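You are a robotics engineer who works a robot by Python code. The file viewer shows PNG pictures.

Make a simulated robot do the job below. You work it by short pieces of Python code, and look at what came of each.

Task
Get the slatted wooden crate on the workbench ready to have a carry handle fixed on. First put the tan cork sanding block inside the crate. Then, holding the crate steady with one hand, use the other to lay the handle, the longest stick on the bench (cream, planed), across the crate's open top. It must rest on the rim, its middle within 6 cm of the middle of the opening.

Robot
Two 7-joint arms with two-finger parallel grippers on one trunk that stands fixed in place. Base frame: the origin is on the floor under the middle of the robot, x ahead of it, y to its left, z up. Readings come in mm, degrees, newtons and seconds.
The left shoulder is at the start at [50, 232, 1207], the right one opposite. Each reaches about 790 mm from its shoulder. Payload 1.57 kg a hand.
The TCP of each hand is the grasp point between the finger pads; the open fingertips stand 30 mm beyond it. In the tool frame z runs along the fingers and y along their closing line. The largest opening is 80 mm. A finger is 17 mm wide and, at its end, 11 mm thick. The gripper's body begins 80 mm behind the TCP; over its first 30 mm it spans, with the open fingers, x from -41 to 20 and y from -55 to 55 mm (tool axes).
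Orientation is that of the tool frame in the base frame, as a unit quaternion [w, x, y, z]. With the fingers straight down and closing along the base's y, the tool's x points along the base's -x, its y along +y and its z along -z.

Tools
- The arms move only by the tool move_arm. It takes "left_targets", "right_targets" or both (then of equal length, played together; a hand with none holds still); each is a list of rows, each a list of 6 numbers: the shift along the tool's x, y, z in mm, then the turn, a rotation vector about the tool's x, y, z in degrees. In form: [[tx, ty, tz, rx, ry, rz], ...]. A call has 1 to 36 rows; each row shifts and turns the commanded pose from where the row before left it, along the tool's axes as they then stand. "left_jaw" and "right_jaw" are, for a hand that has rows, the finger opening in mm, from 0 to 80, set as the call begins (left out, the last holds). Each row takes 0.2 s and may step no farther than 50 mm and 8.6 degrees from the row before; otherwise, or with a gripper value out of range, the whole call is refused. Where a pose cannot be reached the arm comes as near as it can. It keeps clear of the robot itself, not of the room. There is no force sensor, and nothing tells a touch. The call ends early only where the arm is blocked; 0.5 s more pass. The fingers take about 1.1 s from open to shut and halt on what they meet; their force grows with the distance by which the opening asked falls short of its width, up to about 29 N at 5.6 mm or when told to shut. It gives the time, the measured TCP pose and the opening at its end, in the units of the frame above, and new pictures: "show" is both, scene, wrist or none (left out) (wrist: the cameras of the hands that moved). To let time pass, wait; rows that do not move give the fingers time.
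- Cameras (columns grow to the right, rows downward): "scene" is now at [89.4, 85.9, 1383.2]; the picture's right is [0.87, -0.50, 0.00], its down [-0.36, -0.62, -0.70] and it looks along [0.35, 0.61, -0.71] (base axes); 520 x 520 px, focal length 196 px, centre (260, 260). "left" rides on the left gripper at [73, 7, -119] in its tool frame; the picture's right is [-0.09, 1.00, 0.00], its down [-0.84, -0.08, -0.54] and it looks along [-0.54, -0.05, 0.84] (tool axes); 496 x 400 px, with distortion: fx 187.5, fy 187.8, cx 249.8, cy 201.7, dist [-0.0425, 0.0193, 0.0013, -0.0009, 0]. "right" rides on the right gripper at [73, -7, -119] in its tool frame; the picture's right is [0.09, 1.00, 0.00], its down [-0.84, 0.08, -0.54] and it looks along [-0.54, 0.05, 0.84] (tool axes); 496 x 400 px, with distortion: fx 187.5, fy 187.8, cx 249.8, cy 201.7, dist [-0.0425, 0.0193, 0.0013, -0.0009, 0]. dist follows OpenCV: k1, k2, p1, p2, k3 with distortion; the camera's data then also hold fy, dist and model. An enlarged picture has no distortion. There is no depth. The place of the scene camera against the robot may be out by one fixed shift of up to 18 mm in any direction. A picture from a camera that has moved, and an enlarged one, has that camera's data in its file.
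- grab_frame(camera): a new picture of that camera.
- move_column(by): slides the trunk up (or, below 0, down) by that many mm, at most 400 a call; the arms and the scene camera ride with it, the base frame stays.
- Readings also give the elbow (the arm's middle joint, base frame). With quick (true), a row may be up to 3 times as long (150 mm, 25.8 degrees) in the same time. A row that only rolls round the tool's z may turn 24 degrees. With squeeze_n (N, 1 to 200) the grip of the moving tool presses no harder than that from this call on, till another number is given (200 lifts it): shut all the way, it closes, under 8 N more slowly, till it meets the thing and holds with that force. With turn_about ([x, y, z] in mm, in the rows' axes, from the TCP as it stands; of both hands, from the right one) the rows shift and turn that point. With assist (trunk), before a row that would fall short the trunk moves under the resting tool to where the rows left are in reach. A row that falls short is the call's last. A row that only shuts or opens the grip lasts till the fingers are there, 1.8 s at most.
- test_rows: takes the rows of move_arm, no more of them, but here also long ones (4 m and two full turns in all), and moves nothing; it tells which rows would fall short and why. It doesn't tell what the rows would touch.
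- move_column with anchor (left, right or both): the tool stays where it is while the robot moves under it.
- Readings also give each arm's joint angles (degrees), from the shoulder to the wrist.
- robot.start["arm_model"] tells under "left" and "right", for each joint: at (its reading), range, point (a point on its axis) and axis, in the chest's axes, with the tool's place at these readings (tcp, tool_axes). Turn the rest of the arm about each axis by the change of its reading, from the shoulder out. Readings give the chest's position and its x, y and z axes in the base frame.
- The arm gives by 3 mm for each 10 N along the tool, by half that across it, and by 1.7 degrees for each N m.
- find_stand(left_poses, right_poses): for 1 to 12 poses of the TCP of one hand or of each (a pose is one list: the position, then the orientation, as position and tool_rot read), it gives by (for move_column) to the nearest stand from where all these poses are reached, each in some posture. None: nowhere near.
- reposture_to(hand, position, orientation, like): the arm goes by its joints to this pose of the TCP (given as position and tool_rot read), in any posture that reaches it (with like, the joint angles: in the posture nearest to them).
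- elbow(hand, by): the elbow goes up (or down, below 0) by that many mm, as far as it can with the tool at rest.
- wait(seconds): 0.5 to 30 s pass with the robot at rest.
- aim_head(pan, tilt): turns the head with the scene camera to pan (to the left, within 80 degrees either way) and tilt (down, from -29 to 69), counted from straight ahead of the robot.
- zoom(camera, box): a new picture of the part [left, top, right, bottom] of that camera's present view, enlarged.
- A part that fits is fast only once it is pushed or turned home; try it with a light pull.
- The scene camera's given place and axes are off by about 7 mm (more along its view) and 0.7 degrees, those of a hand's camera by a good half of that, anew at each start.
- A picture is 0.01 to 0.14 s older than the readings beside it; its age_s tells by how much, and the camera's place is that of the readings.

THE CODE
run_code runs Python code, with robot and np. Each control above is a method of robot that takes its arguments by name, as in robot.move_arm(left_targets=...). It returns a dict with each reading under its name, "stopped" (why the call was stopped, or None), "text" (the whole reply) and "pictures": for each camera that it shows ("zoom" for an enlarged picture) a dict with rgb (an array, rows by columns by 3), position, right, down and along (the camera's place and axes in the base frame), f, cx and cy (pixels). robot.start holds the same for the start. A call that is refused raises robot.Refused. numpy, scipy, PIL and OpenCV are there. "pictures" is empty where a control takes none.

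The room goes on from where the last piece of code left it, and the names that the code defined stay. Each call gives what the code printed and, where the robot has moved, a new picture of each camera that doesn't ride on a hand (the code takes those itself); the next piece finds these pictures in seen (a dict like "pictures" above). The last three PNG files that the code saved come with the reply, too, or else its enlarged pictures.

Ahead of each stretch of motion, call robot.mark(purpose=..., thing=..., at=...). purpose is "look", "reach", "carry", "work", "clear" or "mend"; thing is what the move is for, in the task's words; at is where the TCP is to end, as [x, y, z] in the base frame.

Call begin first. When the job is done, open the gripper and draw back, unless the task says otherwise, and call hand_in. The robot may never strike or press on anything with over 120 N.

Request:
begin()

```text
The code runs in /workdir/runs/start0.
clock: 0.0
left_position: [191.0, 289.8, 1275.8]
left_tool_rot: [-0.001, 0.0, 1.0, 0.0]
left_finger_gap: 80.0
left_joint angles: [20.8, 122.7, 32.3, 121.4, -30.5, 110.6, -133.0]
left_elbow: [6.6, 473.8, 1369.0]
right_position: [343.0, 51.1, 1234.3]
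right_tool_rot: [0.001, -0.001, 1.0, 0.001]
right_finger_gap: 80.2
right_joint angles: [126.0, 2.0, -86.0, 79.1, -55.1, 100.6, -98.1]
right_elbow: [288.4, -222.9, 1379.6]
trunk travel left (down, up): [-375.0, 68.0]
chest position: [0.5, -0.4, 1206.4]
chest axes: [[1.0, 0.0, 0.0], [0.0, 1.0, 0.0], [0.0, 0.0, 1.0]]
head pan, tilt: [60.1, 45.6]
at 0 s; pictures: scene
```

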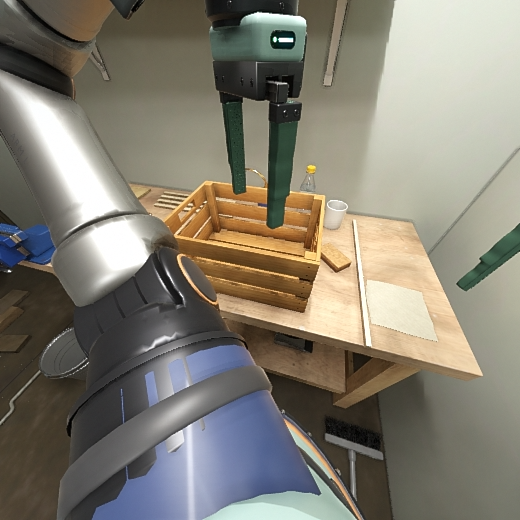

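```python
from PIL import Image
import json
print({k:v for k,v in robot.start.items() if k not in ('pictures','text')})
s=robot.start['pictures']['scene']
print({k:v for k,v in s.items() if k!='rgb'})
z=robot.zoom(camera='scene',box=[140,130,480,400])
print(z['text'])
Z=z['pictures']['zoom']; print({k:v for k,v in Z.items() if k!='rgb'}, Z['rgb'].shape)
Image.fromarray(Z['rgb']).save('z0.png')
L=robot.grab_frame(camera='left')['pictures']['left']
R=robot.grab_frame(camera='right')['pictures']['right']
print({k:v for k,v in L.items() if k!='rgb'})
Image.fromarray(L['rgb']).resize((992,800),Image.LANCZOS).save('l0.png')
Image.fromarray(R['rgb']).resize((992,800),Image.LANCZOS).save('r0.png')
```

```text
{'stopped': None, 'clock': 0.0, 'left_position': [191.0, 289.8, 1275.8], 'left_tool_rot': [-0.001, 0.0, 1.0, 0.0], 'left_finger_gap': 80.0, 'left_joint angles': [20.8, 122.7, 32.3, 121.4, -30.5, 110.6, -133.0], 'left_elbow': [6.6, 473.8, 1369.0], 'right_position': [343.0, 51.1, 1234.3], 'right_tool_rot': [0.001, -0.001, 1.0, 0.001], 'right_finger_gap': 80.2, 'right_joint angles': [126.0, 2.0, -86.0, 79.1, -55.1, 100.6, -98.1], 'right_elbow': [288.4, -222.9, 1379.6], 'trunk travel left (down, up)': [-375.0, 68.0], 'chest position': [0.5, -0.4, 1206.4], 'chest axes': [[1.0, 0.0, 0.0], [0.0, 1.0, 0.0], [0.0, 0.0, 1.0]], 'head pan, tilt': [60.1, 45.6], 'arm_model': {'left': {'at': [20.82, 122.74, 32.3, 121.36, -30.48, 110.62, -133.0], 'range': [[-66.0, 170.0], [-23.0, 147.0], [-147.0, 147.0], [2.0, 144.0], [-164.0, 164.0], [-115.0, 115.0], [-172.0, 172.0]], 'point': [[50.0, 167.7, 0.0], [50.0, 232.1, 0.0], [33.0, 306.4, 44.7], [6.0, 474.0, 163.3], [67.5, 422.9, 211.5], [191.2, 290.3, 279.8], [191.2, 290.3, 224.8]], 'axis': [[0.0, -1.0, 0.0], [0.9347, 0.0, 0.3554], [0.1922, -0.8411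, -0.5056], [0.7521, 0.4572, -0.4747], [-0.6384, 0.6845, -0.3522], [0.7313, 0.682, 0.0], [-0.0001, 0.0, 1.0]], 'slides': [False, False, False, False, False, False, False], 'tcp': [191.2, 290.3, 69.8], 'tool_axes': [[-1.0, -0.0001, -0.0001], [-0.0001, 1.0, 0.0], [0.0001, 0.0, -1.0]]}, 'right': {'at': [126.0, 1.96, -86.01, 79.12, -55.12, 100.57, -98.14], 'range': [[-66.0, 170.0], [-23.0, 147.0], [-147.0, 147.0], [2.0, 144.0], [-164.0, 164.0], [-115.0, 115.0], [-172.0, 172.0]], 'point': [[50.0, -167.7, 0.0], [50.0, -232.1, 0.0], [121.4, -235.1, 51.9], [287.9, -222.2, 174.5], [316.5, -138.0, 202.7], [343.6, 50.5, 238.7], [343.6, 50.6, 183.7]], 'axis': [[0.0, -1.0, 0.0], [0.5878, 0.0, -0.809], [0.8086, -0.0343, 0.5874], [-0.5883, -0.0695, 0.8057], [0.1396, 0.9726, 0.1859], [-0.9898, 0.1422, -0.0006], [0.001, 0.0023, -1.0]], 'slides': [False, False, False, False, False, False, False], 'tcp': [343.8, 51.0, 28.7], 'tool_axes': [[-1.0, 0.0005, -0.001], [0.0005, 1.0, 0.0023], [0.001, 0.0023, -1.0]]}}}
{'position': array([  89.4,   85.9, 1383.2]), 'right': array([ 0.8667, -0.4988,  0.    ]), 'down': array([-0.3565, -0.6194, -0.6995]), 'along': array([ 0.3489,  0.6063, -0.7146]), 'f': 195.8, 'cx': 260.0, 'cy': 260.0, 'age_s': 0.048}
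1.53 times; it has an f, cx and cy of its own
{'position': array([  89.4,   85.9, 1383.2]), 'right': array([ 0.8667, -0.4988,  0.    ]), 'down': array([-0.3565, -0.6194, -0.6995]), 'along': array([ 0.3489,  0.6063, -0.7146]), 'f': 299.4, 'cx': 183.5, 'cy': 252.4, 'age_s': 0.048} (520, 520, 3)
{'position': array([ 118.3,  296. , 1394.9]), 'right': array([0.0915, 0.9959, 0.0016]), 'down': array([ 0.8369, -0.0777,  0.5419]), 'along': array([ 0.5397, -0.0483, -0.8404]), 'f': 187.5, 'cx': 249.8, 'cy': 201.7, 'fy': 187.8, 'dist': array([-0.0425,  0.0193,  0.0013, -0.0009,  0.    ]), 'model': 'radial', 'age_s': 0.047}
at 0 s; pictures: z0.png, l0.png, r0.png
```

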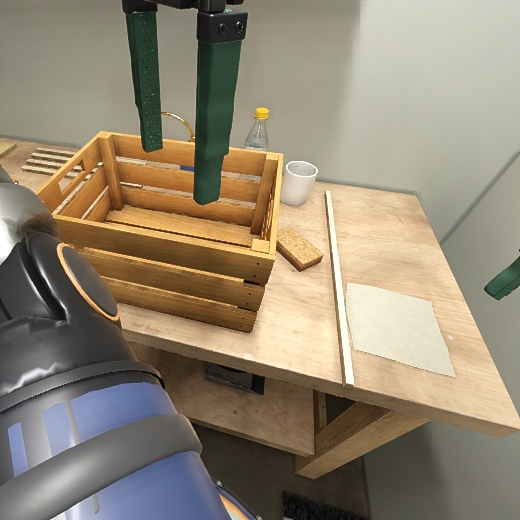

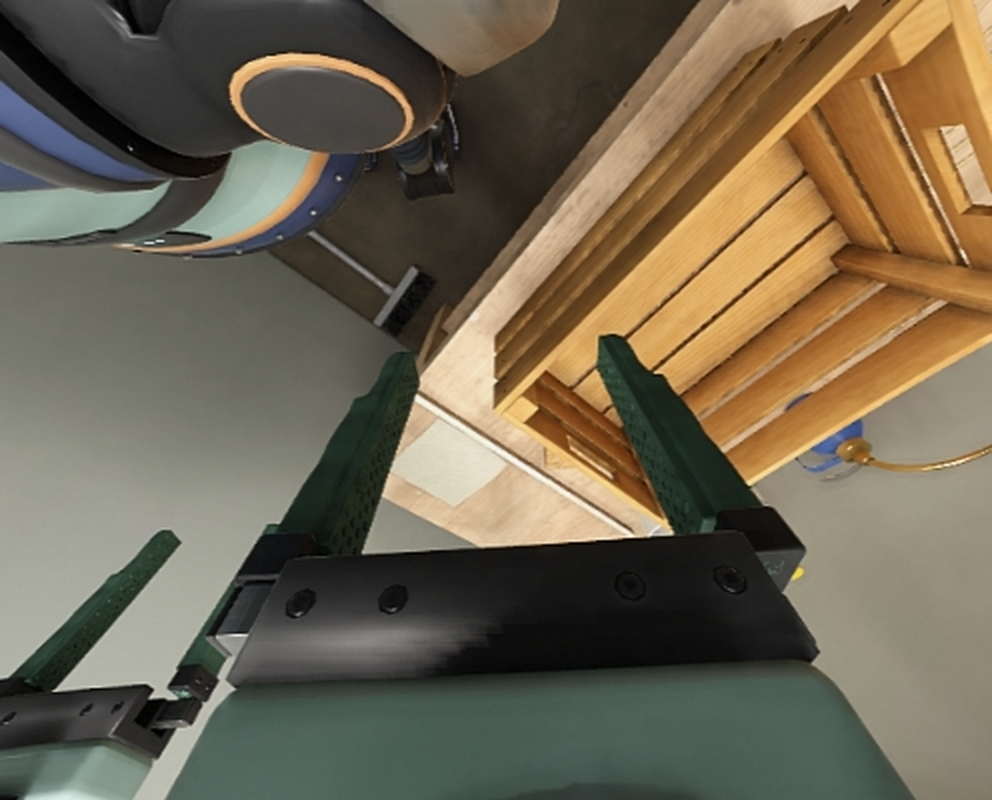

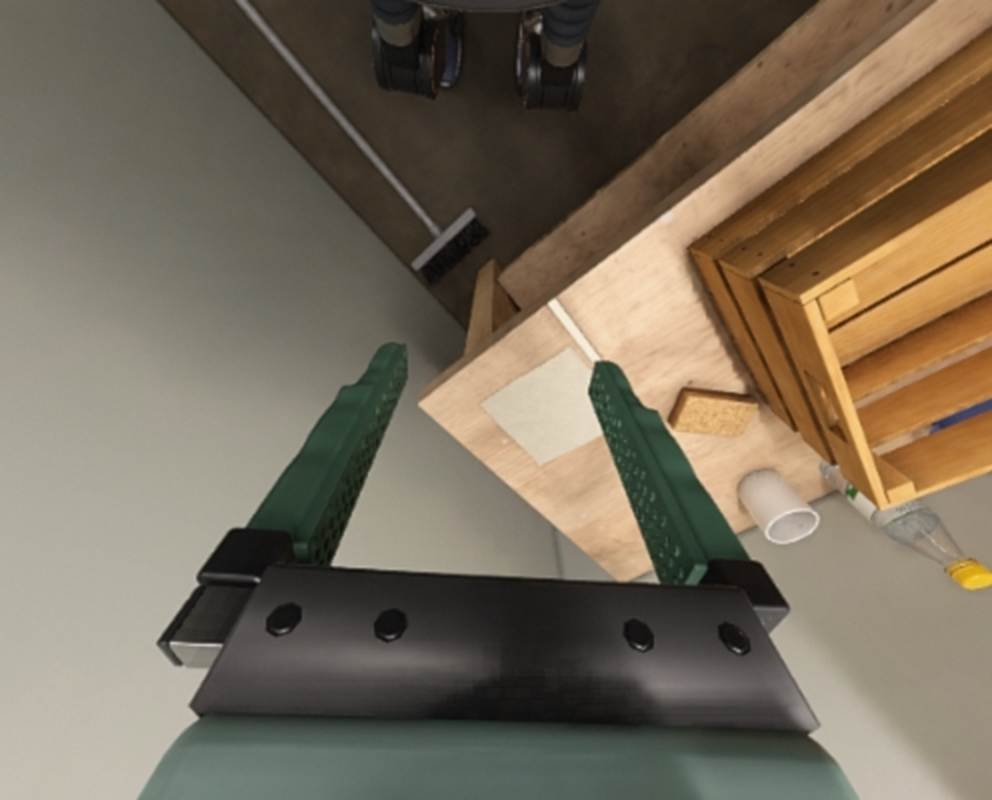

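```python
import cv2
def ray(P,u,v):
    x=(u-P['cx'])/P['f']; y=(v-P['cy'])/P.get('fy',P['f'])
    if P.get('dist') is not None and np.any(P['dist']):
        K=np.array([[P['f'],0,P['cx']],[0,P.get('fy',P['f']),P['cy']],[0,0,1]])
        x,y=cv2.undistortPoints(np.array([[[u,v]]],float),K,np.array(P['dist'],float))[0,0]
    d=np.array(P['along'])+x*np.array(P['right'])+y*np.array(P['down'])
    return np.array(P['position'],float),d/np.linalg.norm(d)
def atz(P,u,v,z):
    o,d=ray(P,u,v); return o+d*(z-o[2])/d[2]
def tri(*obs):
    A=np.zeros((3,3));b=np.zeros(3);rs=[]
    for P,u,v in obs:
        o,d=ray(P,u,v);M=np.eye(3)-np.outer(d,d);A+=M;b+=M@o;rs.append((o,M))
    p=np.linalg.solve(A,b)
    return p.round(1),[round(float(np.linalg.norm(M@(p-o))),1) for o,M in rs]
def proj(P,p):
    q=np.array(p,float)-P['position']
    x=q@P['right']/(q@P['along']);y=q@P['down']/(q@P['along'])
    if P.get('dist') is not None and np.any(P['dist']):
        k1,k2,p1,p2,k3=P['dist'];r=x*x+y*y;k=1+k1*r+k2*r*r+k3*r**3
        x,y=x*k+2*p1*x*y+p2*(r+2*x*x),y*k+p1*(r+2*y*y)+2*p2*x*y
    return np.array([P['cx']+P['f']*x,P['cy']+P.get('fy',P['f'])*y])
def zoom(cam,box,name,sc=2):
    Z=robot.zoom(camera=cam,box=box)['pictures']['zoom']
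    h,w=Z['rgb'].shape[:2]
    im=Image.fromarray(Z['rgb']).resize((w*sc,h*sc),Image.LANCZOS);im.save(name)
    Z=dict(Z);Z['rgb']=np.array(im);Z['f']*=sc;Z['cx']=(Z['cx']+.5)*sc-.5;Z['cy']=(Z['cy']+.5)*sc-.5
    if 'fy' in Z: Z['fy']*=sc
    return Z
S1=zoom('scene',[280,190,450,360],'s1.png')
S2=zoom('scene',[160,155,340,335],'s2.png')
R1=zoom('right',[240,100,460,280],'r1.png')
print({k:v for k,v in R1.items() if k!='rgb'})
```

```text
{'position': array([ 271.2,   44.9, 1353. ]), 'right': array([-0.0912,  0.9958,  0.0035]), 'down': array([0.8357, 0.0746, 0.5441]), 'along': array([ 0.5417,  0.0526, -0.839 ]), 'f': 805.0, 'cx': 54.1, 'cy': 447.5, 'age_s': 0.046}
at 0 s; pictures: s1.png, s2.png, r1.png
```

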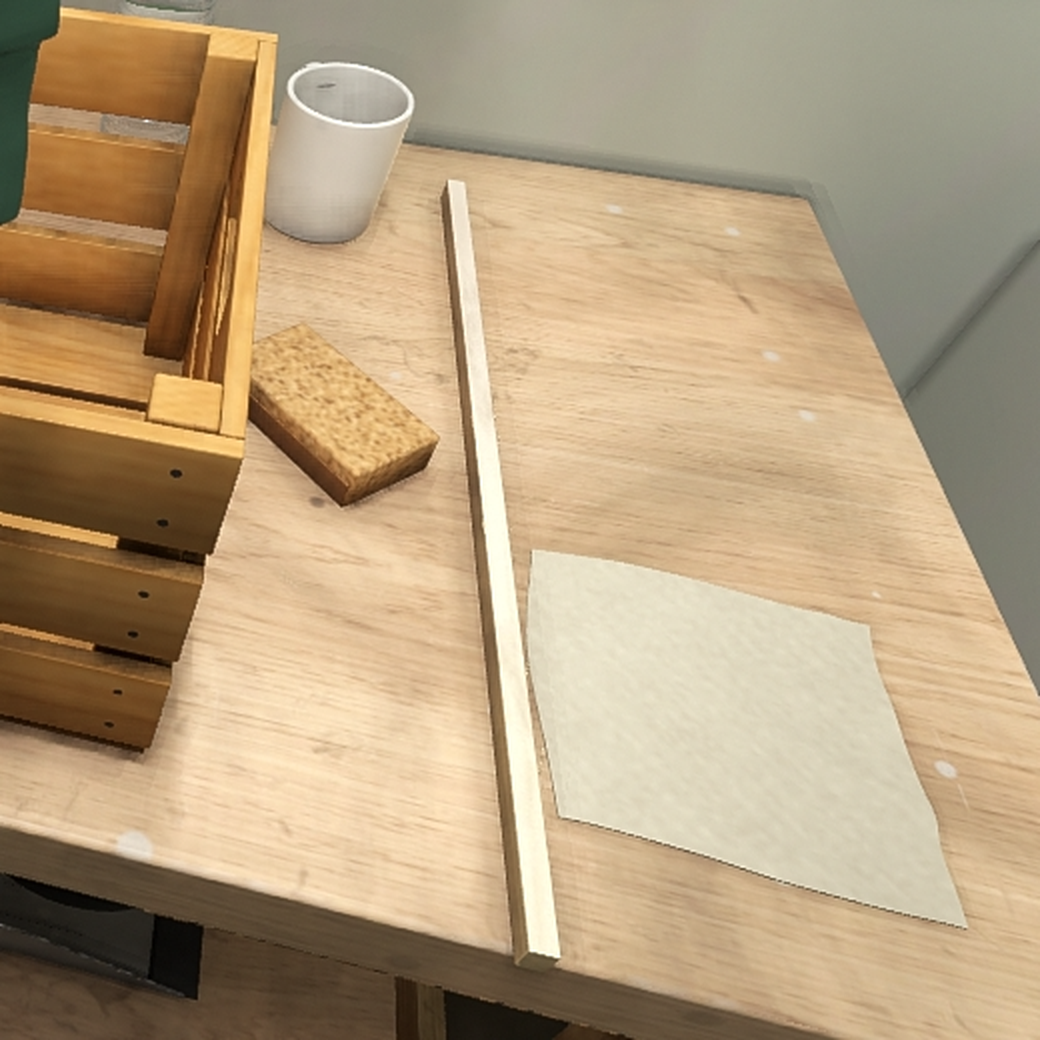

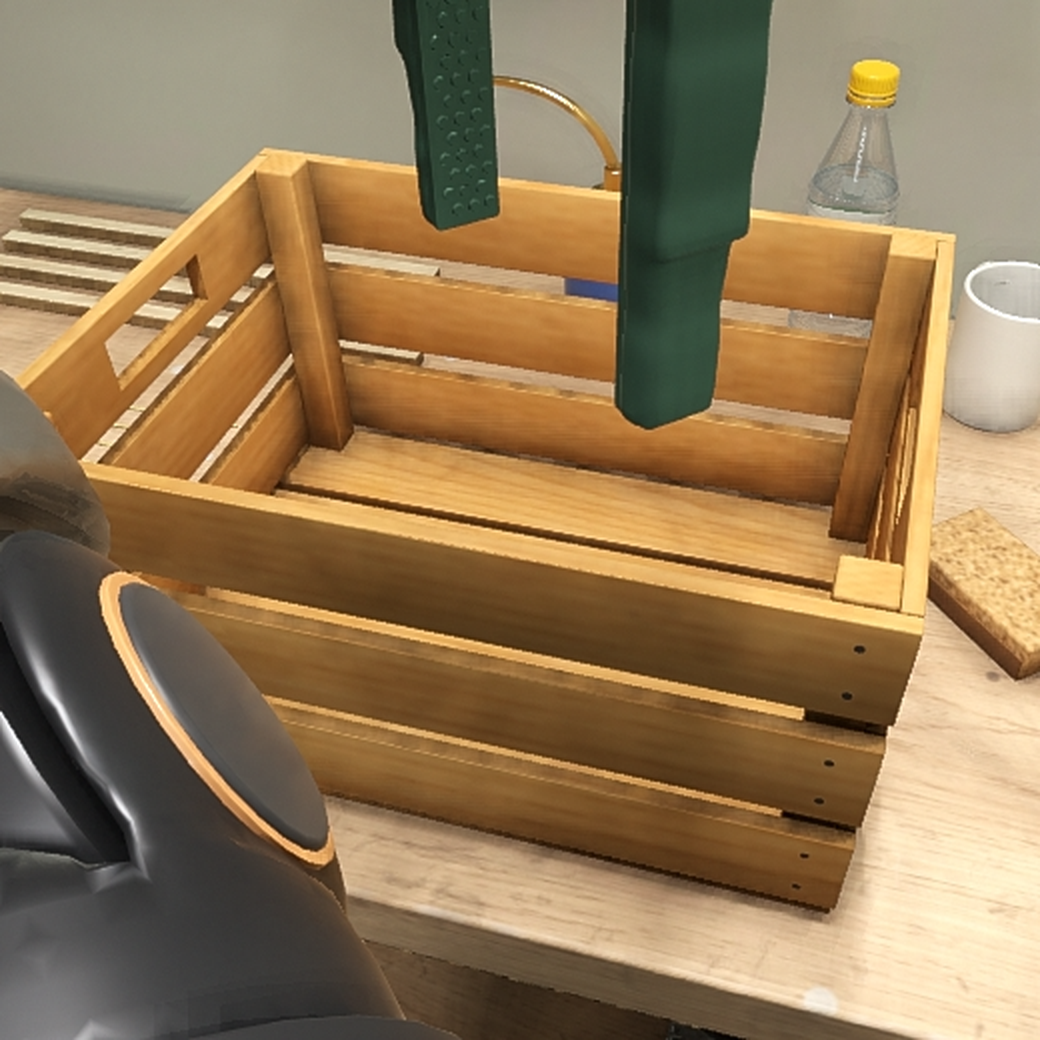

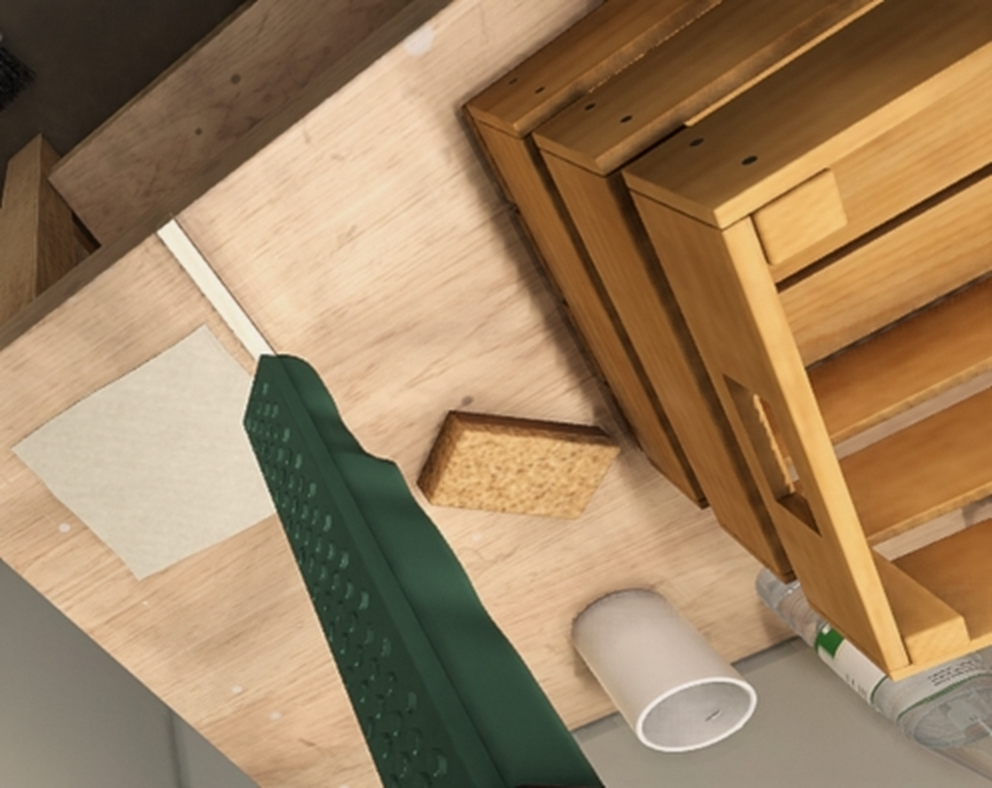

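```python
pts={
'paintspot':((S1,134,846),(R1,419,42)),
'knot':((S1,317,502),(R1,467,400)),
'crate_bot_near_right':((S1,143,750),(R1,465,106)),
'crate_top_near_right':((S1,244,441),(R1,717,211)),
'crate_top_far_right':((S1,277,36),(R1,893,679)),
'nail':((S1,176,473),(R1,750,160)),
'nail2':((S1,162,523),(R1,696,143)),
'blk_top_near':((S1,352,480),(R1,457,425)),
'blk_top_right':((S1,439,439),(R1,430,502)),
'blk_top_far':((S1,303,324),(R1,579,518)),
'blk_bot_near':((S1,343,505),(R1,451,411)),
'paper_nl':((S1,559,817),(R1,206,325)),
'paper_nr':((S1,966,927),(R1,12,450)),
'paper_fr':((S1,869,626),(R1,140,580)),
'spot2':((S1,945,769),(R1,65,527)),
'stick_near_top':((S1,544,956),(R1,165,225)),
}
for k,v in pts.items(): print(k,tri(*v))
L1=zoom('left',[200,0,496,280],'l1.png')
L2=zoom('left',[180,160,380,290],'l2.png')
S3=zoom('scene',[0,120,240,360],'s3.png')
```

```text
paintspot (array([303.2, 236.5, 887.3]), [3.7, 3.7])
knot (array([502.1, 333.8, 900.2]), [2.0, 2.0])
crate_bot_near_right (array([329.7, 266.1, 899.5]), [3.3, 3.3])
crate_top_near_right (array([ 327.2,  260.1, 1101.5]), [0.4, 0.4])
crate_top_far_right (array([ 526.9,  458.8, 1101.1]), [0.7, 0.7])
nail (array([ 313.2,  273.3, 1084.7]), [2.0, 2.0])
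nail2 (array([ 313.7,  274.2, 1057.6]), [2.3, 2.3])
blk_top_near (array([512.5, 325.1, 917.6]), [0.1, 0.1])
blk_top_right (array([562.5, 318.1, 931.4]), [1.8, 1.8])
blk_top_far (array([567.9, 422.9, 929.9]), [1.4, 1.4])
blk_bot_near (array([508.1, 322.9, 905.6]), [2.1, 2.1])
paper_nl (array([463.9, 152.7, 901.3]), [4.7, 4.7])
paper_nr (array([564.8,  40.5, 901.8]), [5.1, 5.1])
paper_fr (array([656.7, 140.5, 918.6]), [3.8, 3.8])
spot2 (array([619.9,  82.4, 910.5]), [4.2, 4.2])
stick_near_top (array([402.8, 116.1, 910.8]), [4.6, 4.6])
at 0 s; pictures: l1.png, l2.png, s3.png
```

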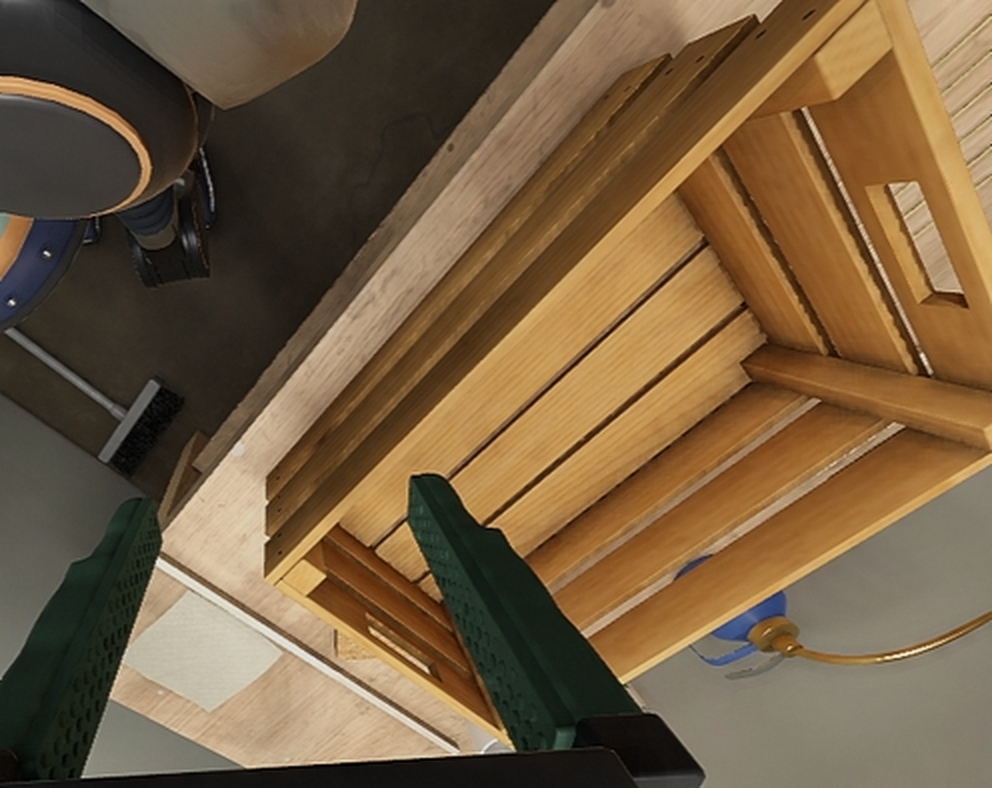

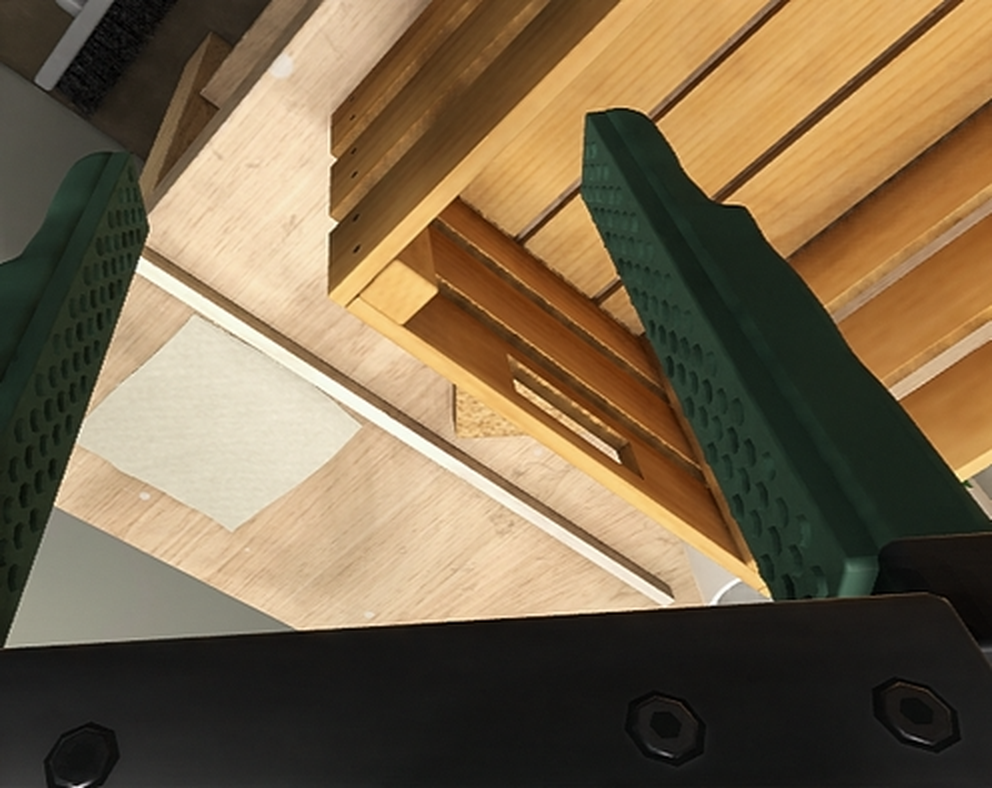

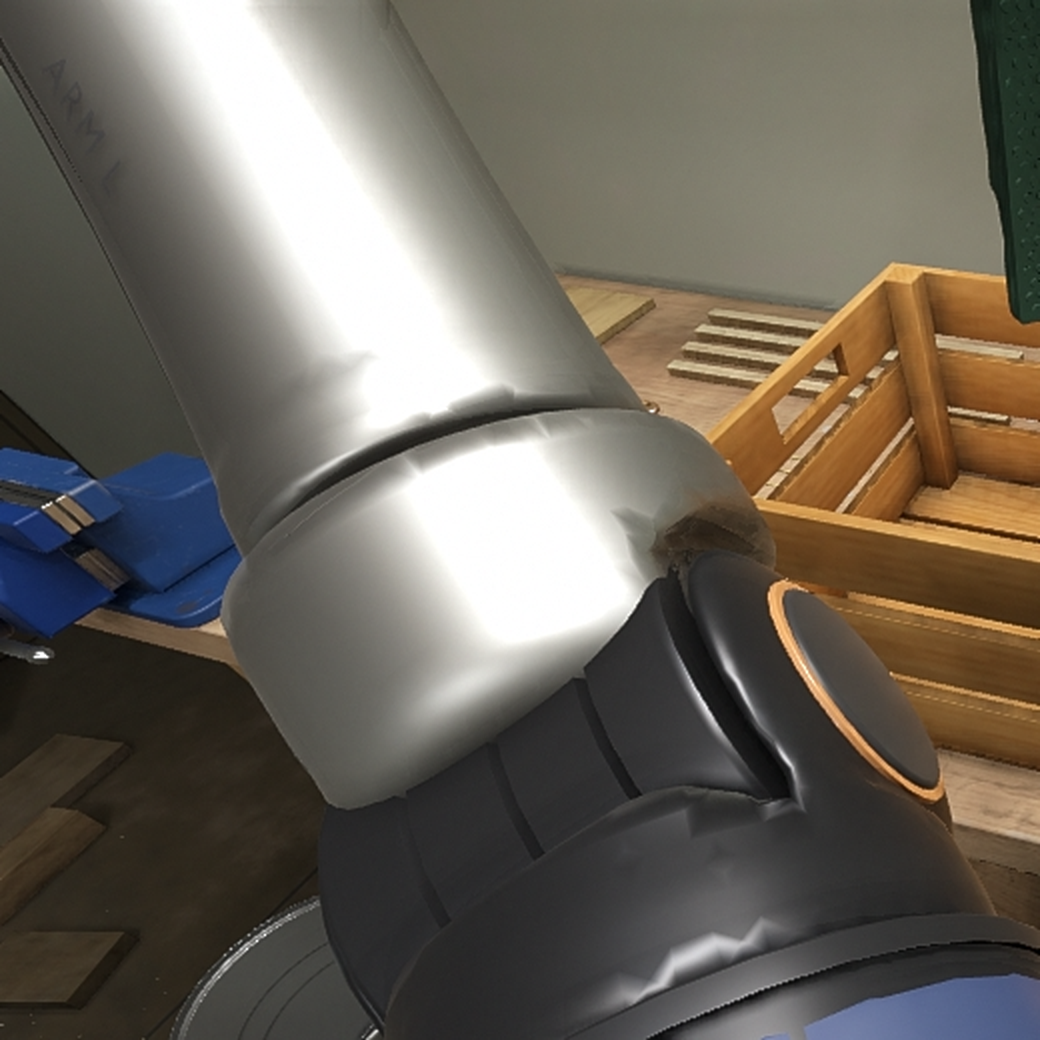

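```python
from scipy.optimize import least_squares
from scipy.spatial.transform import Rotation as Rot
for P,n in ((S1,'S'),(S2,'S'),(S3,'S'),(R1,'R'),(L1,'L'),(L2,'L')): P['id']=n
obs={
'paintspot':('b',[(S1,134,846),(R1,419,42),(L2,281,66)]),
'knot':('b',[(S1,317,502),(R1,467,400)]),
'crate_bot_near_right':(None,[(S1,143,750),(R1,465,106),(L2,332,114)]),
'crate_top_near_right':('r',[(S1,244,441),(R1,717,211),(L2,331,297)]),
'crate_top_far_right':('r',[(S1,277,36),(R1,893,679)]),
'crate_top_far_left':('r',[(S2,264,149)]),
'post_nr_inner':('r',[(S1,156,374),(R1,830,169),(L2,397,259)]) ,
'post_fl_inner_top':('r',[(S2,293,175),(L1,985,430)]),
'post_fl_inner_bot':(None,[(S2,340,449),(L1,742,365)]),
'nail':(None,[(S1,176,473),(R1,750,160),(L2,356,249)]),
'nail2':(None,[(S1,162,523),(R1,696,143),(L2,355,221)]),
'blk_top_near':('k',[(S1,352,480),(R1,457,425)]),
'blk_top_right':('k',[(S1,439,439),(R1,430,502),(L2,455,436)]),
'blk_top_far':('k',[(S1,303,324),(R1,579,518)]),
'blk_top_left':('k',[(R1,620,447)]),
'blk_bot_near':('b',[(S1,343,505),(R1,451,411)]),
'paper_nl':('b',[(S1,559,817),(R1,206,325),(L2,195,316)]),
'paper_fl':(None,[(S1,533,549),(L2,362,427)]),
'paper_nr':(None,[(S1,966,927),(R1,12,450)]),
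'paper_fr':(None,[(S1,869,626),(R1,140,580),(L2,233,531)]),
'spot2':('b',[(S1,945,769),(R1,65,527),(L2,144,496)]),
'spot3':('b',[(S1,807,415),(R1,236,689),(L2,370,615)]),
'spot4':('b',[(S1,396,376),(L2,538,452)]),
'stick_near_top':('s',[(S1,544,956),(R1,165,225)]),
'stick_far_top':('s',[(S1,456,181),(L2,668,602)]),
}
del obs['post_nr_inner']
def adj(P,c):
    Q=dict(P);Rm=Rot.from_rotvec(np.radians(c[3:])).as_matrix()
    Q['position']=np.array(P['position'])+c[:3]
    for k in('right','down','along'):Q[k]=Rm@np.array(P[k])
    return Q
def bundle(obs,sig,planes0):
    ids=list(sig);names=list(obs);pl=list(planes0)
    x0=[np.zeros(6*len(ids)),list(planes0.values())]
    for n in names:
        g,o=obs[n]
        x0.append(tri(*o)[0] if g is None else atz(*o[0],planes0[g]))
    x0=np.concatenate(x0)
    def un(x):
        C={i:x[6*k:6*k+6] for k,i in enumerate(ids)};a=6*len(ids)
        H=dict(zip(pl,x[a:a+len(pl)]));X=dict(zip(names,x[a+len(pl):].reshape(-1,3)));return C,H,X
    def res(x):
        C,H,X=un(x);r=[]
        for i in ids:r+=list(C[i][:3]/sig[i][0])+list(C[i][3:]/sig[i][1])
        for n in names:
            g,o=obs[n]
            for P,u,v in o:
                r+=list((proj(adj(P,C[P['id']]),X[n])-[u,v])/(P['f']*0.002))
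            if g:r.append((X[n][2]-H[g])/0.5)
        return np.array(r)
    so=least_squares(res,x0,loss='soft_l1');C,H,X=un(so.x)
    for i in ids:print(i,C[i].round(1))
    print({k:round(v,1) for k,v in H.items()})
    for n in names:print(n,X[n].round(1),[round(float(np.linalg.norm(proj(adj(P,C[P['id']]),X[n])-[u,v])),1) for P,u,v in obs[n][1]])
    return C,H,X
C,H,X=bundle(obs,{'S':(10,.6),'R':(3,.35),'L':(3,.35)},{'b':900,'r':1100,'k':925,'s':912})
```

```text
S [-0.2 10.7 -8.5 -0.1  0.   0.1]
R [-0.7 -0.9 -0.4 -0.1  0.2  0.1]
L [ 0.8  0.2  1.1  0.1 -0.2 -0. ]
{'b': np.float64(874.9), 'r': np.float64(1084.5), 'k': np.float64(902.4), 's': np.float64(890.5)}
paintspot [302.7 244.  874.8] [0.7, 0.5, 0.3]
knot [513.2 350.4 874.9] [0.6, 0.3]
crate_bot_near_right [329.2 272.5 889.8] [3.8, 0.9, 1.3]
crate_top_near_right [ 329.   272.6 1084.5] [12.4, 0.7, 1.5]
crate_top_far_right [ 539.   481.  1084.5] [0.7, 0.2]
crate_top_far_left [ 257.1  763.8 1084.5] [0.0]
post_fl_inner_top [ 259.4  723.7 1084.5] [2.1, 0.3]
post_fl_inner_bot [261.1 727.5 885.3] [2.9, 0.5]
nail [ 313.9  284.5 1072.2] [1.6, 0.7, 0.4]
nail2 [ 314.2  284.4 1045.8] [2.0, 0.2, 2.0]
blk_top_near [517.6 336.4 902.3] [4.7, 5.0]
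blk_top_right [580.3 336.9 902.4] [0.6, 0.2, 0.6]
blk_top_far [584.5 446.4 902.4] [1.4, 0.7]
blk_top_left [524.6 447.7 902.4] [0.0]
blk_bot_near [523.  342.3 874.9] [2.4, 1.0]
paper_nl [474.7 161.6 874.9] [1.4, 1.3, 1.5]
paper_fl [588.1 268.8 876.4] [0.3, 0.3]
paper_nr [584.6  44.2 870.2] [0.1, 0.1]
paper_fr [695.2 152.4 874.5] [1.6, 0.7, 1.0]
spot2 [646.8  88.8 874.9] [0.7, 0.5, 0.5]
spot3 [813.2 256.8 874.8] [0.5, 1.2, 0.9]
spot4 [628.5 402.1 874.9] [0.6, 0.4]
stick_near_top [408.1 122.9 890.5] [0.5, 0.4]
stick_far_top [800.2 514.7 890.5] [1.1, 0.5]
at 0 s; pictures: none, as the robot has not moved
```

```python
A=lambda P:adj(P,C[P['id']])
s1,s2,s3,r1,l1,l2=map(A,(S1,S2,S3,R1,L1,L2))
print('slats',atz(s2,20,213,885),atz(s2,440,268,885),atz(s2,422,355,885),atz(s3,668,365,885))
R2=zoom('right',[380,200,496,320],'r2.png');R2['id']='R';r2=A(R2)
L3=zoom('left',[370,160,496,260],'l3.png');L3['id']='L';l3=A(L3)
S4=zoom('scene',[305,225,365,285],'s4.png');S4['id']='S';s4=A(S4)
```

```text
slats [ 134.04538189 1202.86341087  885.        ] [425.88896844 921.31929716 885.        ] [357.59816439 807.35121455 885.        ] [  69.89500414 1093.71841184  885.        ]
at 0 s; pictures: r2.png, l3.png, s4.png
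```

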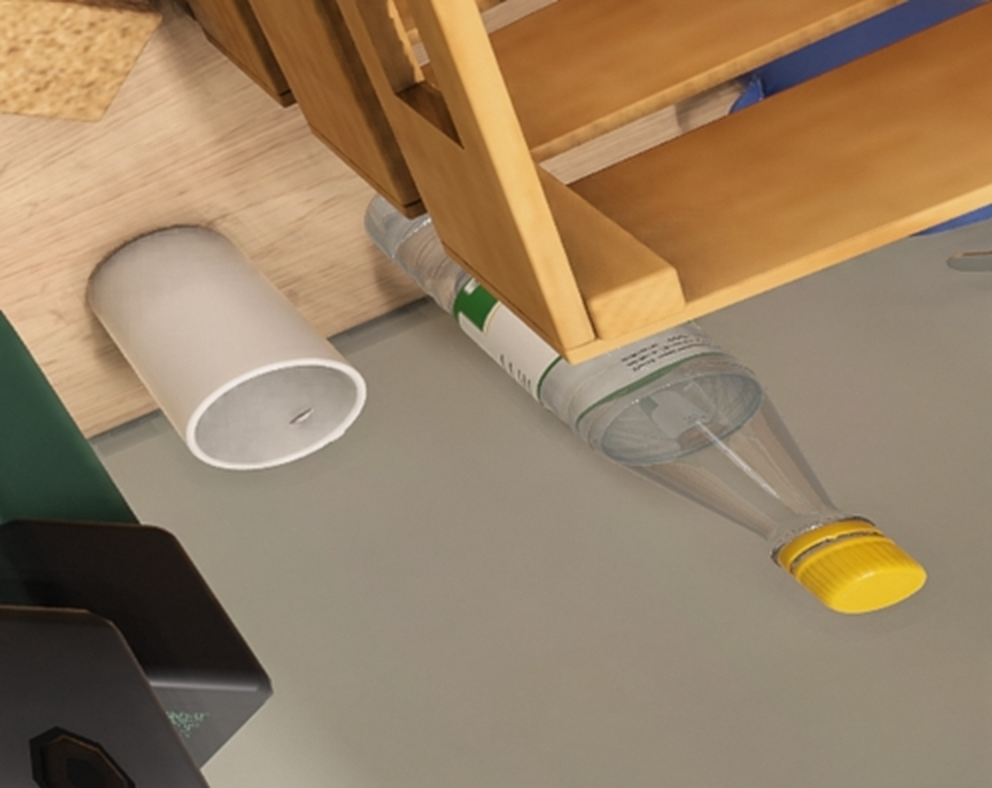

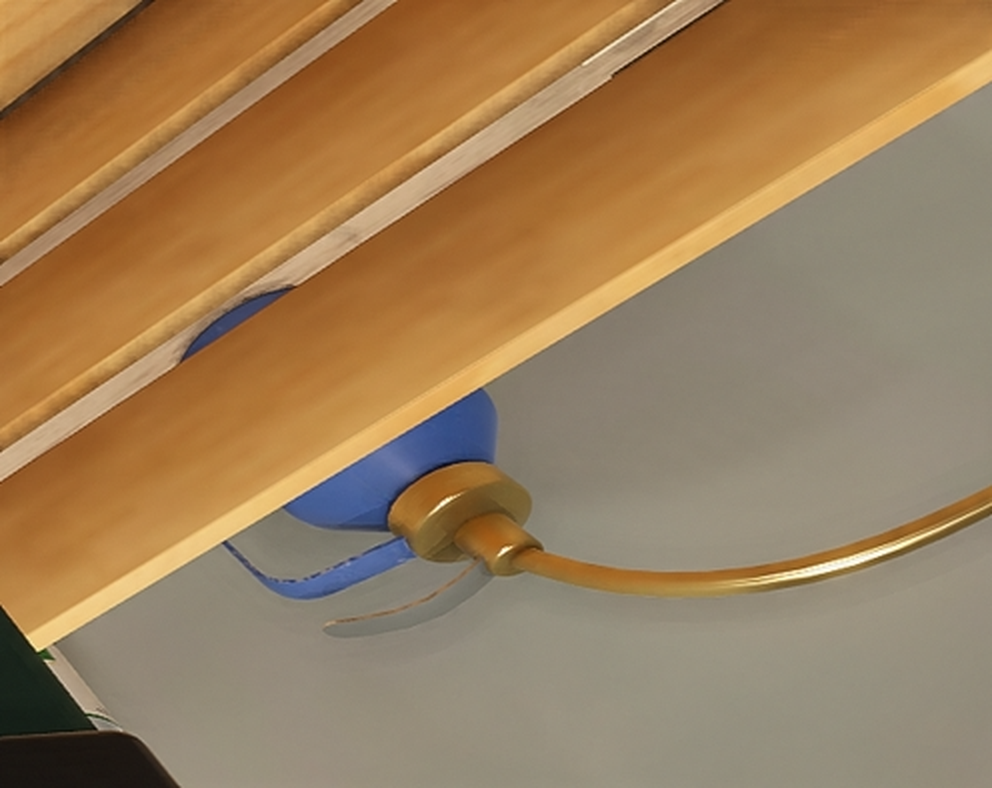

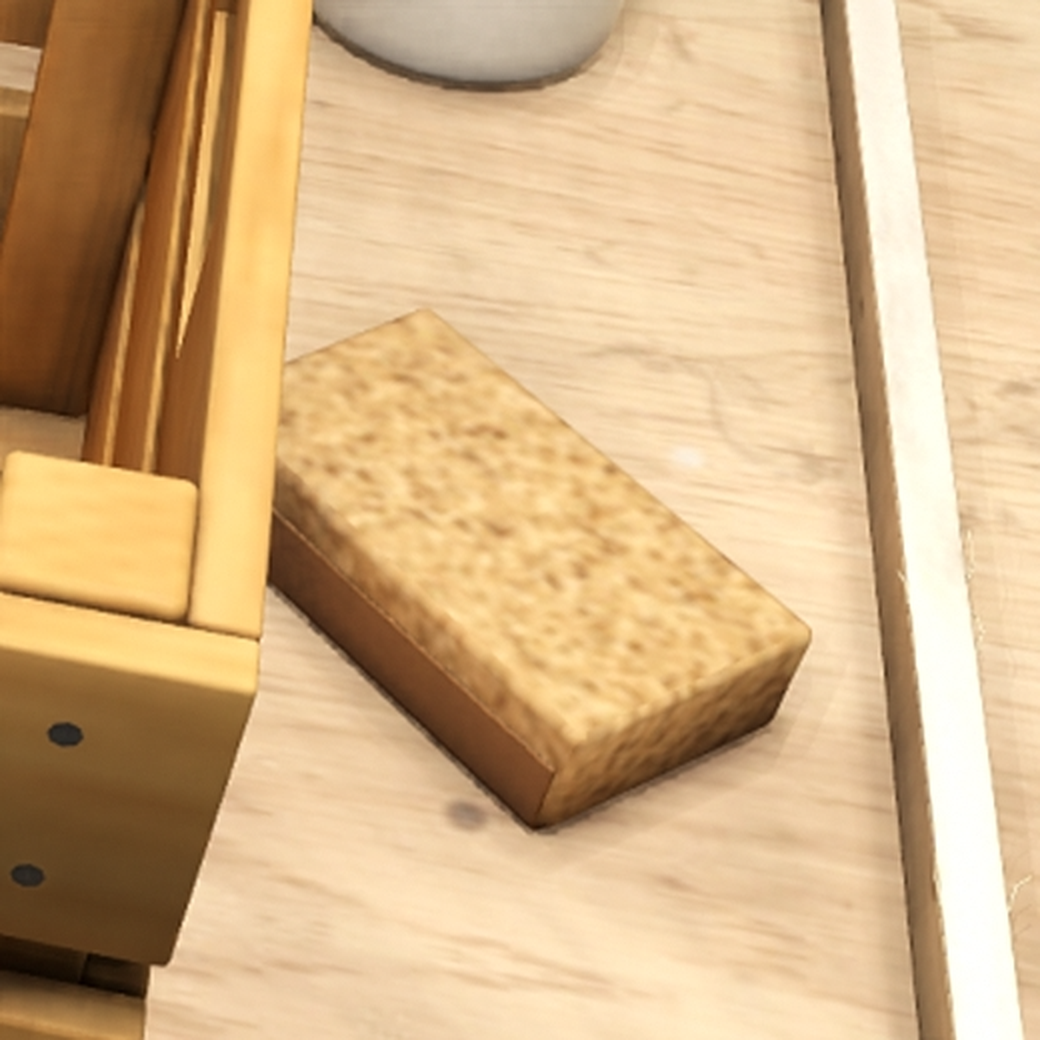

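```python
print('cap top',tri((s2,874,68),(r2,880,590)))
print('mug rim',tri((s1,351,94),(r2,276,414)))
print('oil neck',tri((s2,612,170),(l3,515,558)))
# spout top
for uv in [(497,80),(540,88),(580,115)]:
    best=min(((tri((s2,*uv),(l3,*q))[1][0],tuple(tri((s2,*uv),(l3,*q))[0]),q) for q in [(600,578),(680,586),(760,580),(840,563),(900,542),(950,520),(988,500)]))
    print(uv,best)
for z in (902,905):
  print('blk',z,[atz(s4,*uv,z).round(1) for uv in [(572,738),(811,631),(425,308)]])
print('blk bot',[atz(s4,*uv,875).round(1) for uv in [(538,828),(772,724),(270,585)]])
print('stick w',[atz(s1,*uv,890.5).round(1) for uv in [(529,953),(560,959),(448,180),(465,182)]])
print('stick bottom-left edge',[atz(s4,*uv,875).round(1) for uv in [(822,0),(918,1030)]],[atz(s4,*uv,890.5).round(1) for uv in [(847,0),(953,1030),(894,0),(1021,1030)]])
print('crate wall',[atz(s4,*uv,1084.5).round(1) for uv in [(190,622),(260,634),(256,693),(0,595),(0,640),(312,0),(243,0),(196,482),(8,452)]])
def q2R(q):return Rot.from_quat([q[1],q[2],q[3],q[0]])
def R2q(R):q=R.as_quat();return [q[3],q[0],q[1],q[2]]
def ori(az,tilt=0,roll=0):
    # az: azimuth of tool x (camera side); tilt: fingers lean away from camera side; roll: about tool x
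    a=np.radians(az);x=np.array([np.cos(a),np.sin(a),0]);z=np.array([0,0,-1.]);y=np.cross(z,x)
    return Rot.from_matrix(np.c_[x,y,z])*Rot.from_euler('y',-tilt,degrees=True)*Rot.from_euler('x',roll,degrees=True)
def rows_of(p0,R0,poses):
    out=[]
    for p,R in poses:
        out.append([float(v) for v in list(R0.inv().apply(np.array(p,float)-p0))+list((R0.inv()*R).as_rotvec(degrees=True))]);p0,R0=np.array(p,float),R
    return out
st=robot.start
pL,RL=np.array(st['left_position']),q2R(st['left_tool_rot'])
print(ori(225,25).as_matrix().round(2))
t=robot.test_rows(left_targets=rows_of(pL,RL,[([555,385,1150],ori(268,0)),([552,385,910],ori(268,0))]))
print(t)
```

```text
cap top (array([ 640.7,  668.8, 1091.1]), [0.1, 0.1])
mug rim (array([699.2, 547. , 972.6]), [0.1, 0.1])
oil neck (array([ 515.3,  786.8, 1005.4]), [1.9, 1.9])
(497, 80) (1.0, (np.float64(461.0), np.float64(865.9), np.float64(1051.8)), (988, 500))
(540, 88) (0.4, (np.float64(475.5), np.float64(824.2), np.float64(1058.1)), (840, 563))
(580, 115) (1.1, (np.float64(447.9), np.float64(718.3), np.float64(1082.8)), (600, 578))
blk 902 [array([521.8, 340.9, 902. ]), array([582.5, 338.3, 902. ]), array([585.7, 446.5, 902. ])]
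blk 905 [array([519. , 339.4, 905. ]), array([579.4, 336.7, 905. ]), array([582.6, 444.2, 905. ])]
blk bot [array([523.5, 341. , 875. ]), array([583.8, 337.8, 875. ]), array([523.7, 417.1, 875. ])]
stick w [array([403.8, 126.7, 890.5]), array([412.5, 119.1, 890.5]), array([797.4, 519.4, 890.5]), array([805.9, 511.7, 890.5])]
stick bottom-left edge [array([783.7, 504.7, 875. ]), array([548.3, 270.7, 875. ])] [array([767.4, 489. , 890.5]), array([539.5, 262.2, 890.5]), array([777.3, 483.3, 890.5]), array([550. , 256.2, 890.5])]
crate wall [array([ 329. ,  282.8, 1084.5]), array([ 334.9,  277.1, 1084.5]), array([ 328. ,  270.1, 1084.5]), array([ 312.3,  297.5, 1084.5]), array([ 307.5,  291.7, 1084.5]), array([ 428.4,  370.3, 1084.5]), array([ 419.7,  375.2, 1084.5]), array([ 345.9,  300.9, 1084.5]), array([ 329.1,  316.8, 1084.5])]
[[-0.64 -0.71  0.3 ]
 [-0.64  0.71  0.3 ]
 [-0.42  0.   -0.91]]
{'stopped': None, 'text': 'left hand would fall short: row 2 (row 2: joint 1, 2 at its end (1 is at the shoulder); short by 61.0 mm and 0.0 degrees; another posture of the arm reaches the last pose; with assist the robot looks for a place from which the rows are in reach)', 'left hand would fall short': 'row 2 (row 2: joint 1, 2 at its end (1 is at the shoulder); short by 61.0 mm and 0.0 degrees; another posture of the arm reaches the last pose; with assist the robot looks for a place from which the rows are in reach)', 'pictures': {}}
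at 0 s; pictures: scene
```

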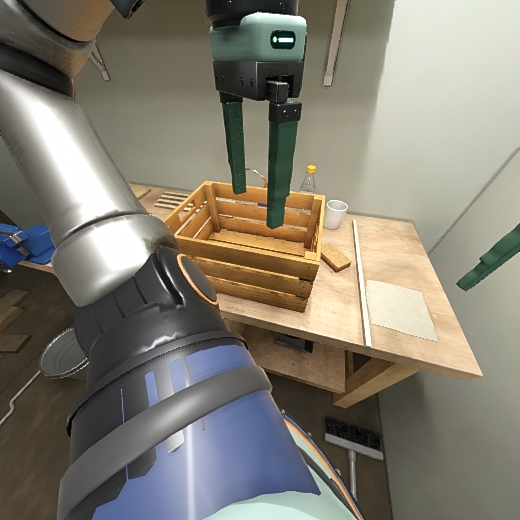

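```python
AM=robot.start['arm_model']
def fk(hand,q,chest=(0.5,-0.4,1206.4)):
    m=AM[hand];Rm=np.eye(3);t=np.zeros(3);P=[]
    for i in range(7):
        a=np.array(m['axis'][i]);a=a/np.linalg.norm(a);p=np.array(m['point'][i])
        P.append(Rm@p+t+chest)
        Ri=Rot.from_rotvec(a*np.radians(q[i]-m['at'][i])).as_matrix()
        t=Rm@(p-Ri@p)+t;Rm=Rm@Ri
    return Rm@np.array(m['tcp'])+t+chest,Rot.from_matrix(Rm@np.array(m['tool_axes']).T),np.array(P)
def ik(hand,p,R,q0,w=0.02,chest=(0.5,-0.4,1206.4),elb=None):
    rg=np.array(AM[hand]['range']);q0=np.clip(np.array(q0,float),rg[:,0]+.01,rg[:,1]-.01)
    def f(q):
        a,b,P=fk(hand,q,chest)
        r=np.r_[a-p,(R.inv()*b).as_rotvec(degrees=True)*4,(q-q0)*w]
        return r if elb is None else np.r_[r,(P[3]-elb)*0.02]
    s=least_squares(f,q0,bounds=(rg[:,0],rg[:,1]));return s.x,np.linalg.norm(s.fun[:6]),fk(hand,s.x,chest)[2]
qL=np.array(st['left_joint angles']);qR=np.array(st['right_joint angles'])
print(fk('left',qL)[0],fk('left',qL)[2].round())
# crate frame
cC=np.array([292.5,517.0,0]);eU=np.array([0.708,0.706,0]);eV=np.array([-0.706,0.708,0]) # U short, V long
hU,hV=149,200
def dcrate(p):
    d=np.array(p)-cC;u,v=abs(d@eU),abs(d@eV)
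    du,dv=u-hU,v-hV
    h=np.hypot(max(du,0),max(dv,0)) if max(du,dv)>0 else max(0,-max(du,dv)-10)
    return np.hypot(h,max(0,p[2]-1084.5))
def seg(a,b):return min(dcrate(a+(b-a)*s) for s in np.linspace(0,1,25))
def rep(hand,q,chest=(0.5,-0.4,1206.4)):
    p,R,P=fk(hand,q,chest)
    return f"q{np.round(q).astype(int)} tcp{p.round()} elb{P[3].round()} wr{P[5].round()} up{seg(P[1],P[3]):.0f} fore{seg(P[3],P[5]):.0f} hand{seg(P[5],p+R.apply([0,0,-80])):.0f} cam{dcrate(p+R.apply([73,7,-119])):.0f}"
for name,p,R in [('blk',[553,385,908],ori(268,0)),('blk tilt',[553,385,908],ori(268,15)),('above',[560,375,1150],ori(268,0)),('in',[293,517,918],ori(268,0)),('stick',[596,311,907],ori(225,25)),('stick15',[596,311,907],ori(225,15)),('place',[285,510,1115],ori(225,25))]:
    for dz in (0,60):
      ch=(0.5,-0.4,1206.4+dz)
      q,e,P=ik('left',np.array(p,float),R,[120,20,-85,70,55,90,0] if 0 else [120,20,130,70,-20,60,-90],chest=ch,elb=np.array([250,350,1500]))
      print(name,dz,round(e,1),rep('left',q,ch))
```

```text
[ 191.74812966  289.8913178  1275.95717124] [[  50.  167. 1206.]
 [  50.  232. 1206.]
 [  34.  306. 1251.]
 [   7.  474. 1370.]
 [  68.  423. 1418.]
 [ 192.  290. 1486.]
 [ 192.  290. 1431.]]
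blk 0 0.1 q[ 103    3  147   55   38   57 -126] tcp[553. 385. 908.] elb[ 340.  256. 1258.] wr[ 553.  385. 1118.] up170 fore84 hand77 cam122
blk 60 0.1 q[  94    4  147   48   41   55 -125] tcp[553. 385. 908.] elb[ 344.  263. 1270.] wr[ 553.  385. 1118.] up186 fore84 hand77 cam122
blk tilt 0 0.1 q[ 105   -5  147   61   25   47 -113] tcp[553. 385. 908.] elb[ 339.  215. 1264.] wr[ 551.  331. 1111.] up182 fore115 hand91 cam141
blk tilt 60 0.1 q[  95   -4  147   55   26   45 -111] tcp[553. 385. 908.] elb[ 345.  223. 1277.] wr[ 551.  331. 1111.] up198 fore116 hand91 cam141
above 0 0.1 q[ 126    3  147   45   24   85 -117] tcp[ 560.  375. 1150.] elb[ 298.  260. 1364.] wr[ 560.  375. 1360.] up235 fore279 hand171 cam228
above 60 0.1 q[ 123    2  147   52   27   76 -120] tcp[ 560.  375. 1150.] elb[ 307.  252. 1411.] wr[ 560.  375. 1360.] up279 fore290 hand171 cam228
in 0 0.1 q[ 139   32  141  106   13   25 -152] tcp[293. 517. 918.] elb[ 221.  400. 1379.] wr[ 293.  517. 1128.] up230 fore144 hand139 cam81
in 60 0.1 q[ 126   36  147  101   27   20 -164] tcp[293. 517. 918.] elb[ 249.  412. 1390.] wr[ 293.  517. 1128.] up259 fore145 hand139 cam81
stick 0 0.1 q[ 106  -19  147   71   36   27 -154] tcp[596. 311. 907.] elb[ 327.  148. 1268.] wr[ 533.  248. 1097.] up208 fore152 hand160 cam153
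stick 60 0.1 q[  97  -16  147   64   34   24 -149] tcp[596. 311. 907.] elb[ 336.  159. 1284.] wr[ 533.  248. 1097.] up223 fore153 hand160 cam153
stick15 0 0.1 q[ 104  -13  147   62   37   41 -157] tcp[596. 311. 907.] elb[ 335.  178. 1262.] wr[ 558.  273. 1110.] up192 fore151 hand160 cam153
stick15 60 0.1 q[  95  -11  147   55   37   38 -154] tcp[596. 311. 907.] elb[ 342.  187. 1277.] wr[ 558.  273. 1110.] up207 fore153 hand160 cam153
place 0 27.9 q[ 170    6  134  126   -7   18 -172] tcp[ 297.  510. 1105.] elb[ 115.  276. 1491.] wr[ 250.  434. 1295.] up255 fore216 hand139 cam100
place 60 3.8 q[ 170   16  132  131  -14    6 -172] tcp[ 287.  510. 1113.] elb[ 112.  328. 1538.] wr[ 226.  445. 1304.] up288 fore223 hand139 cam107
at 0 s; pictures: none, as the robot has not moved
```

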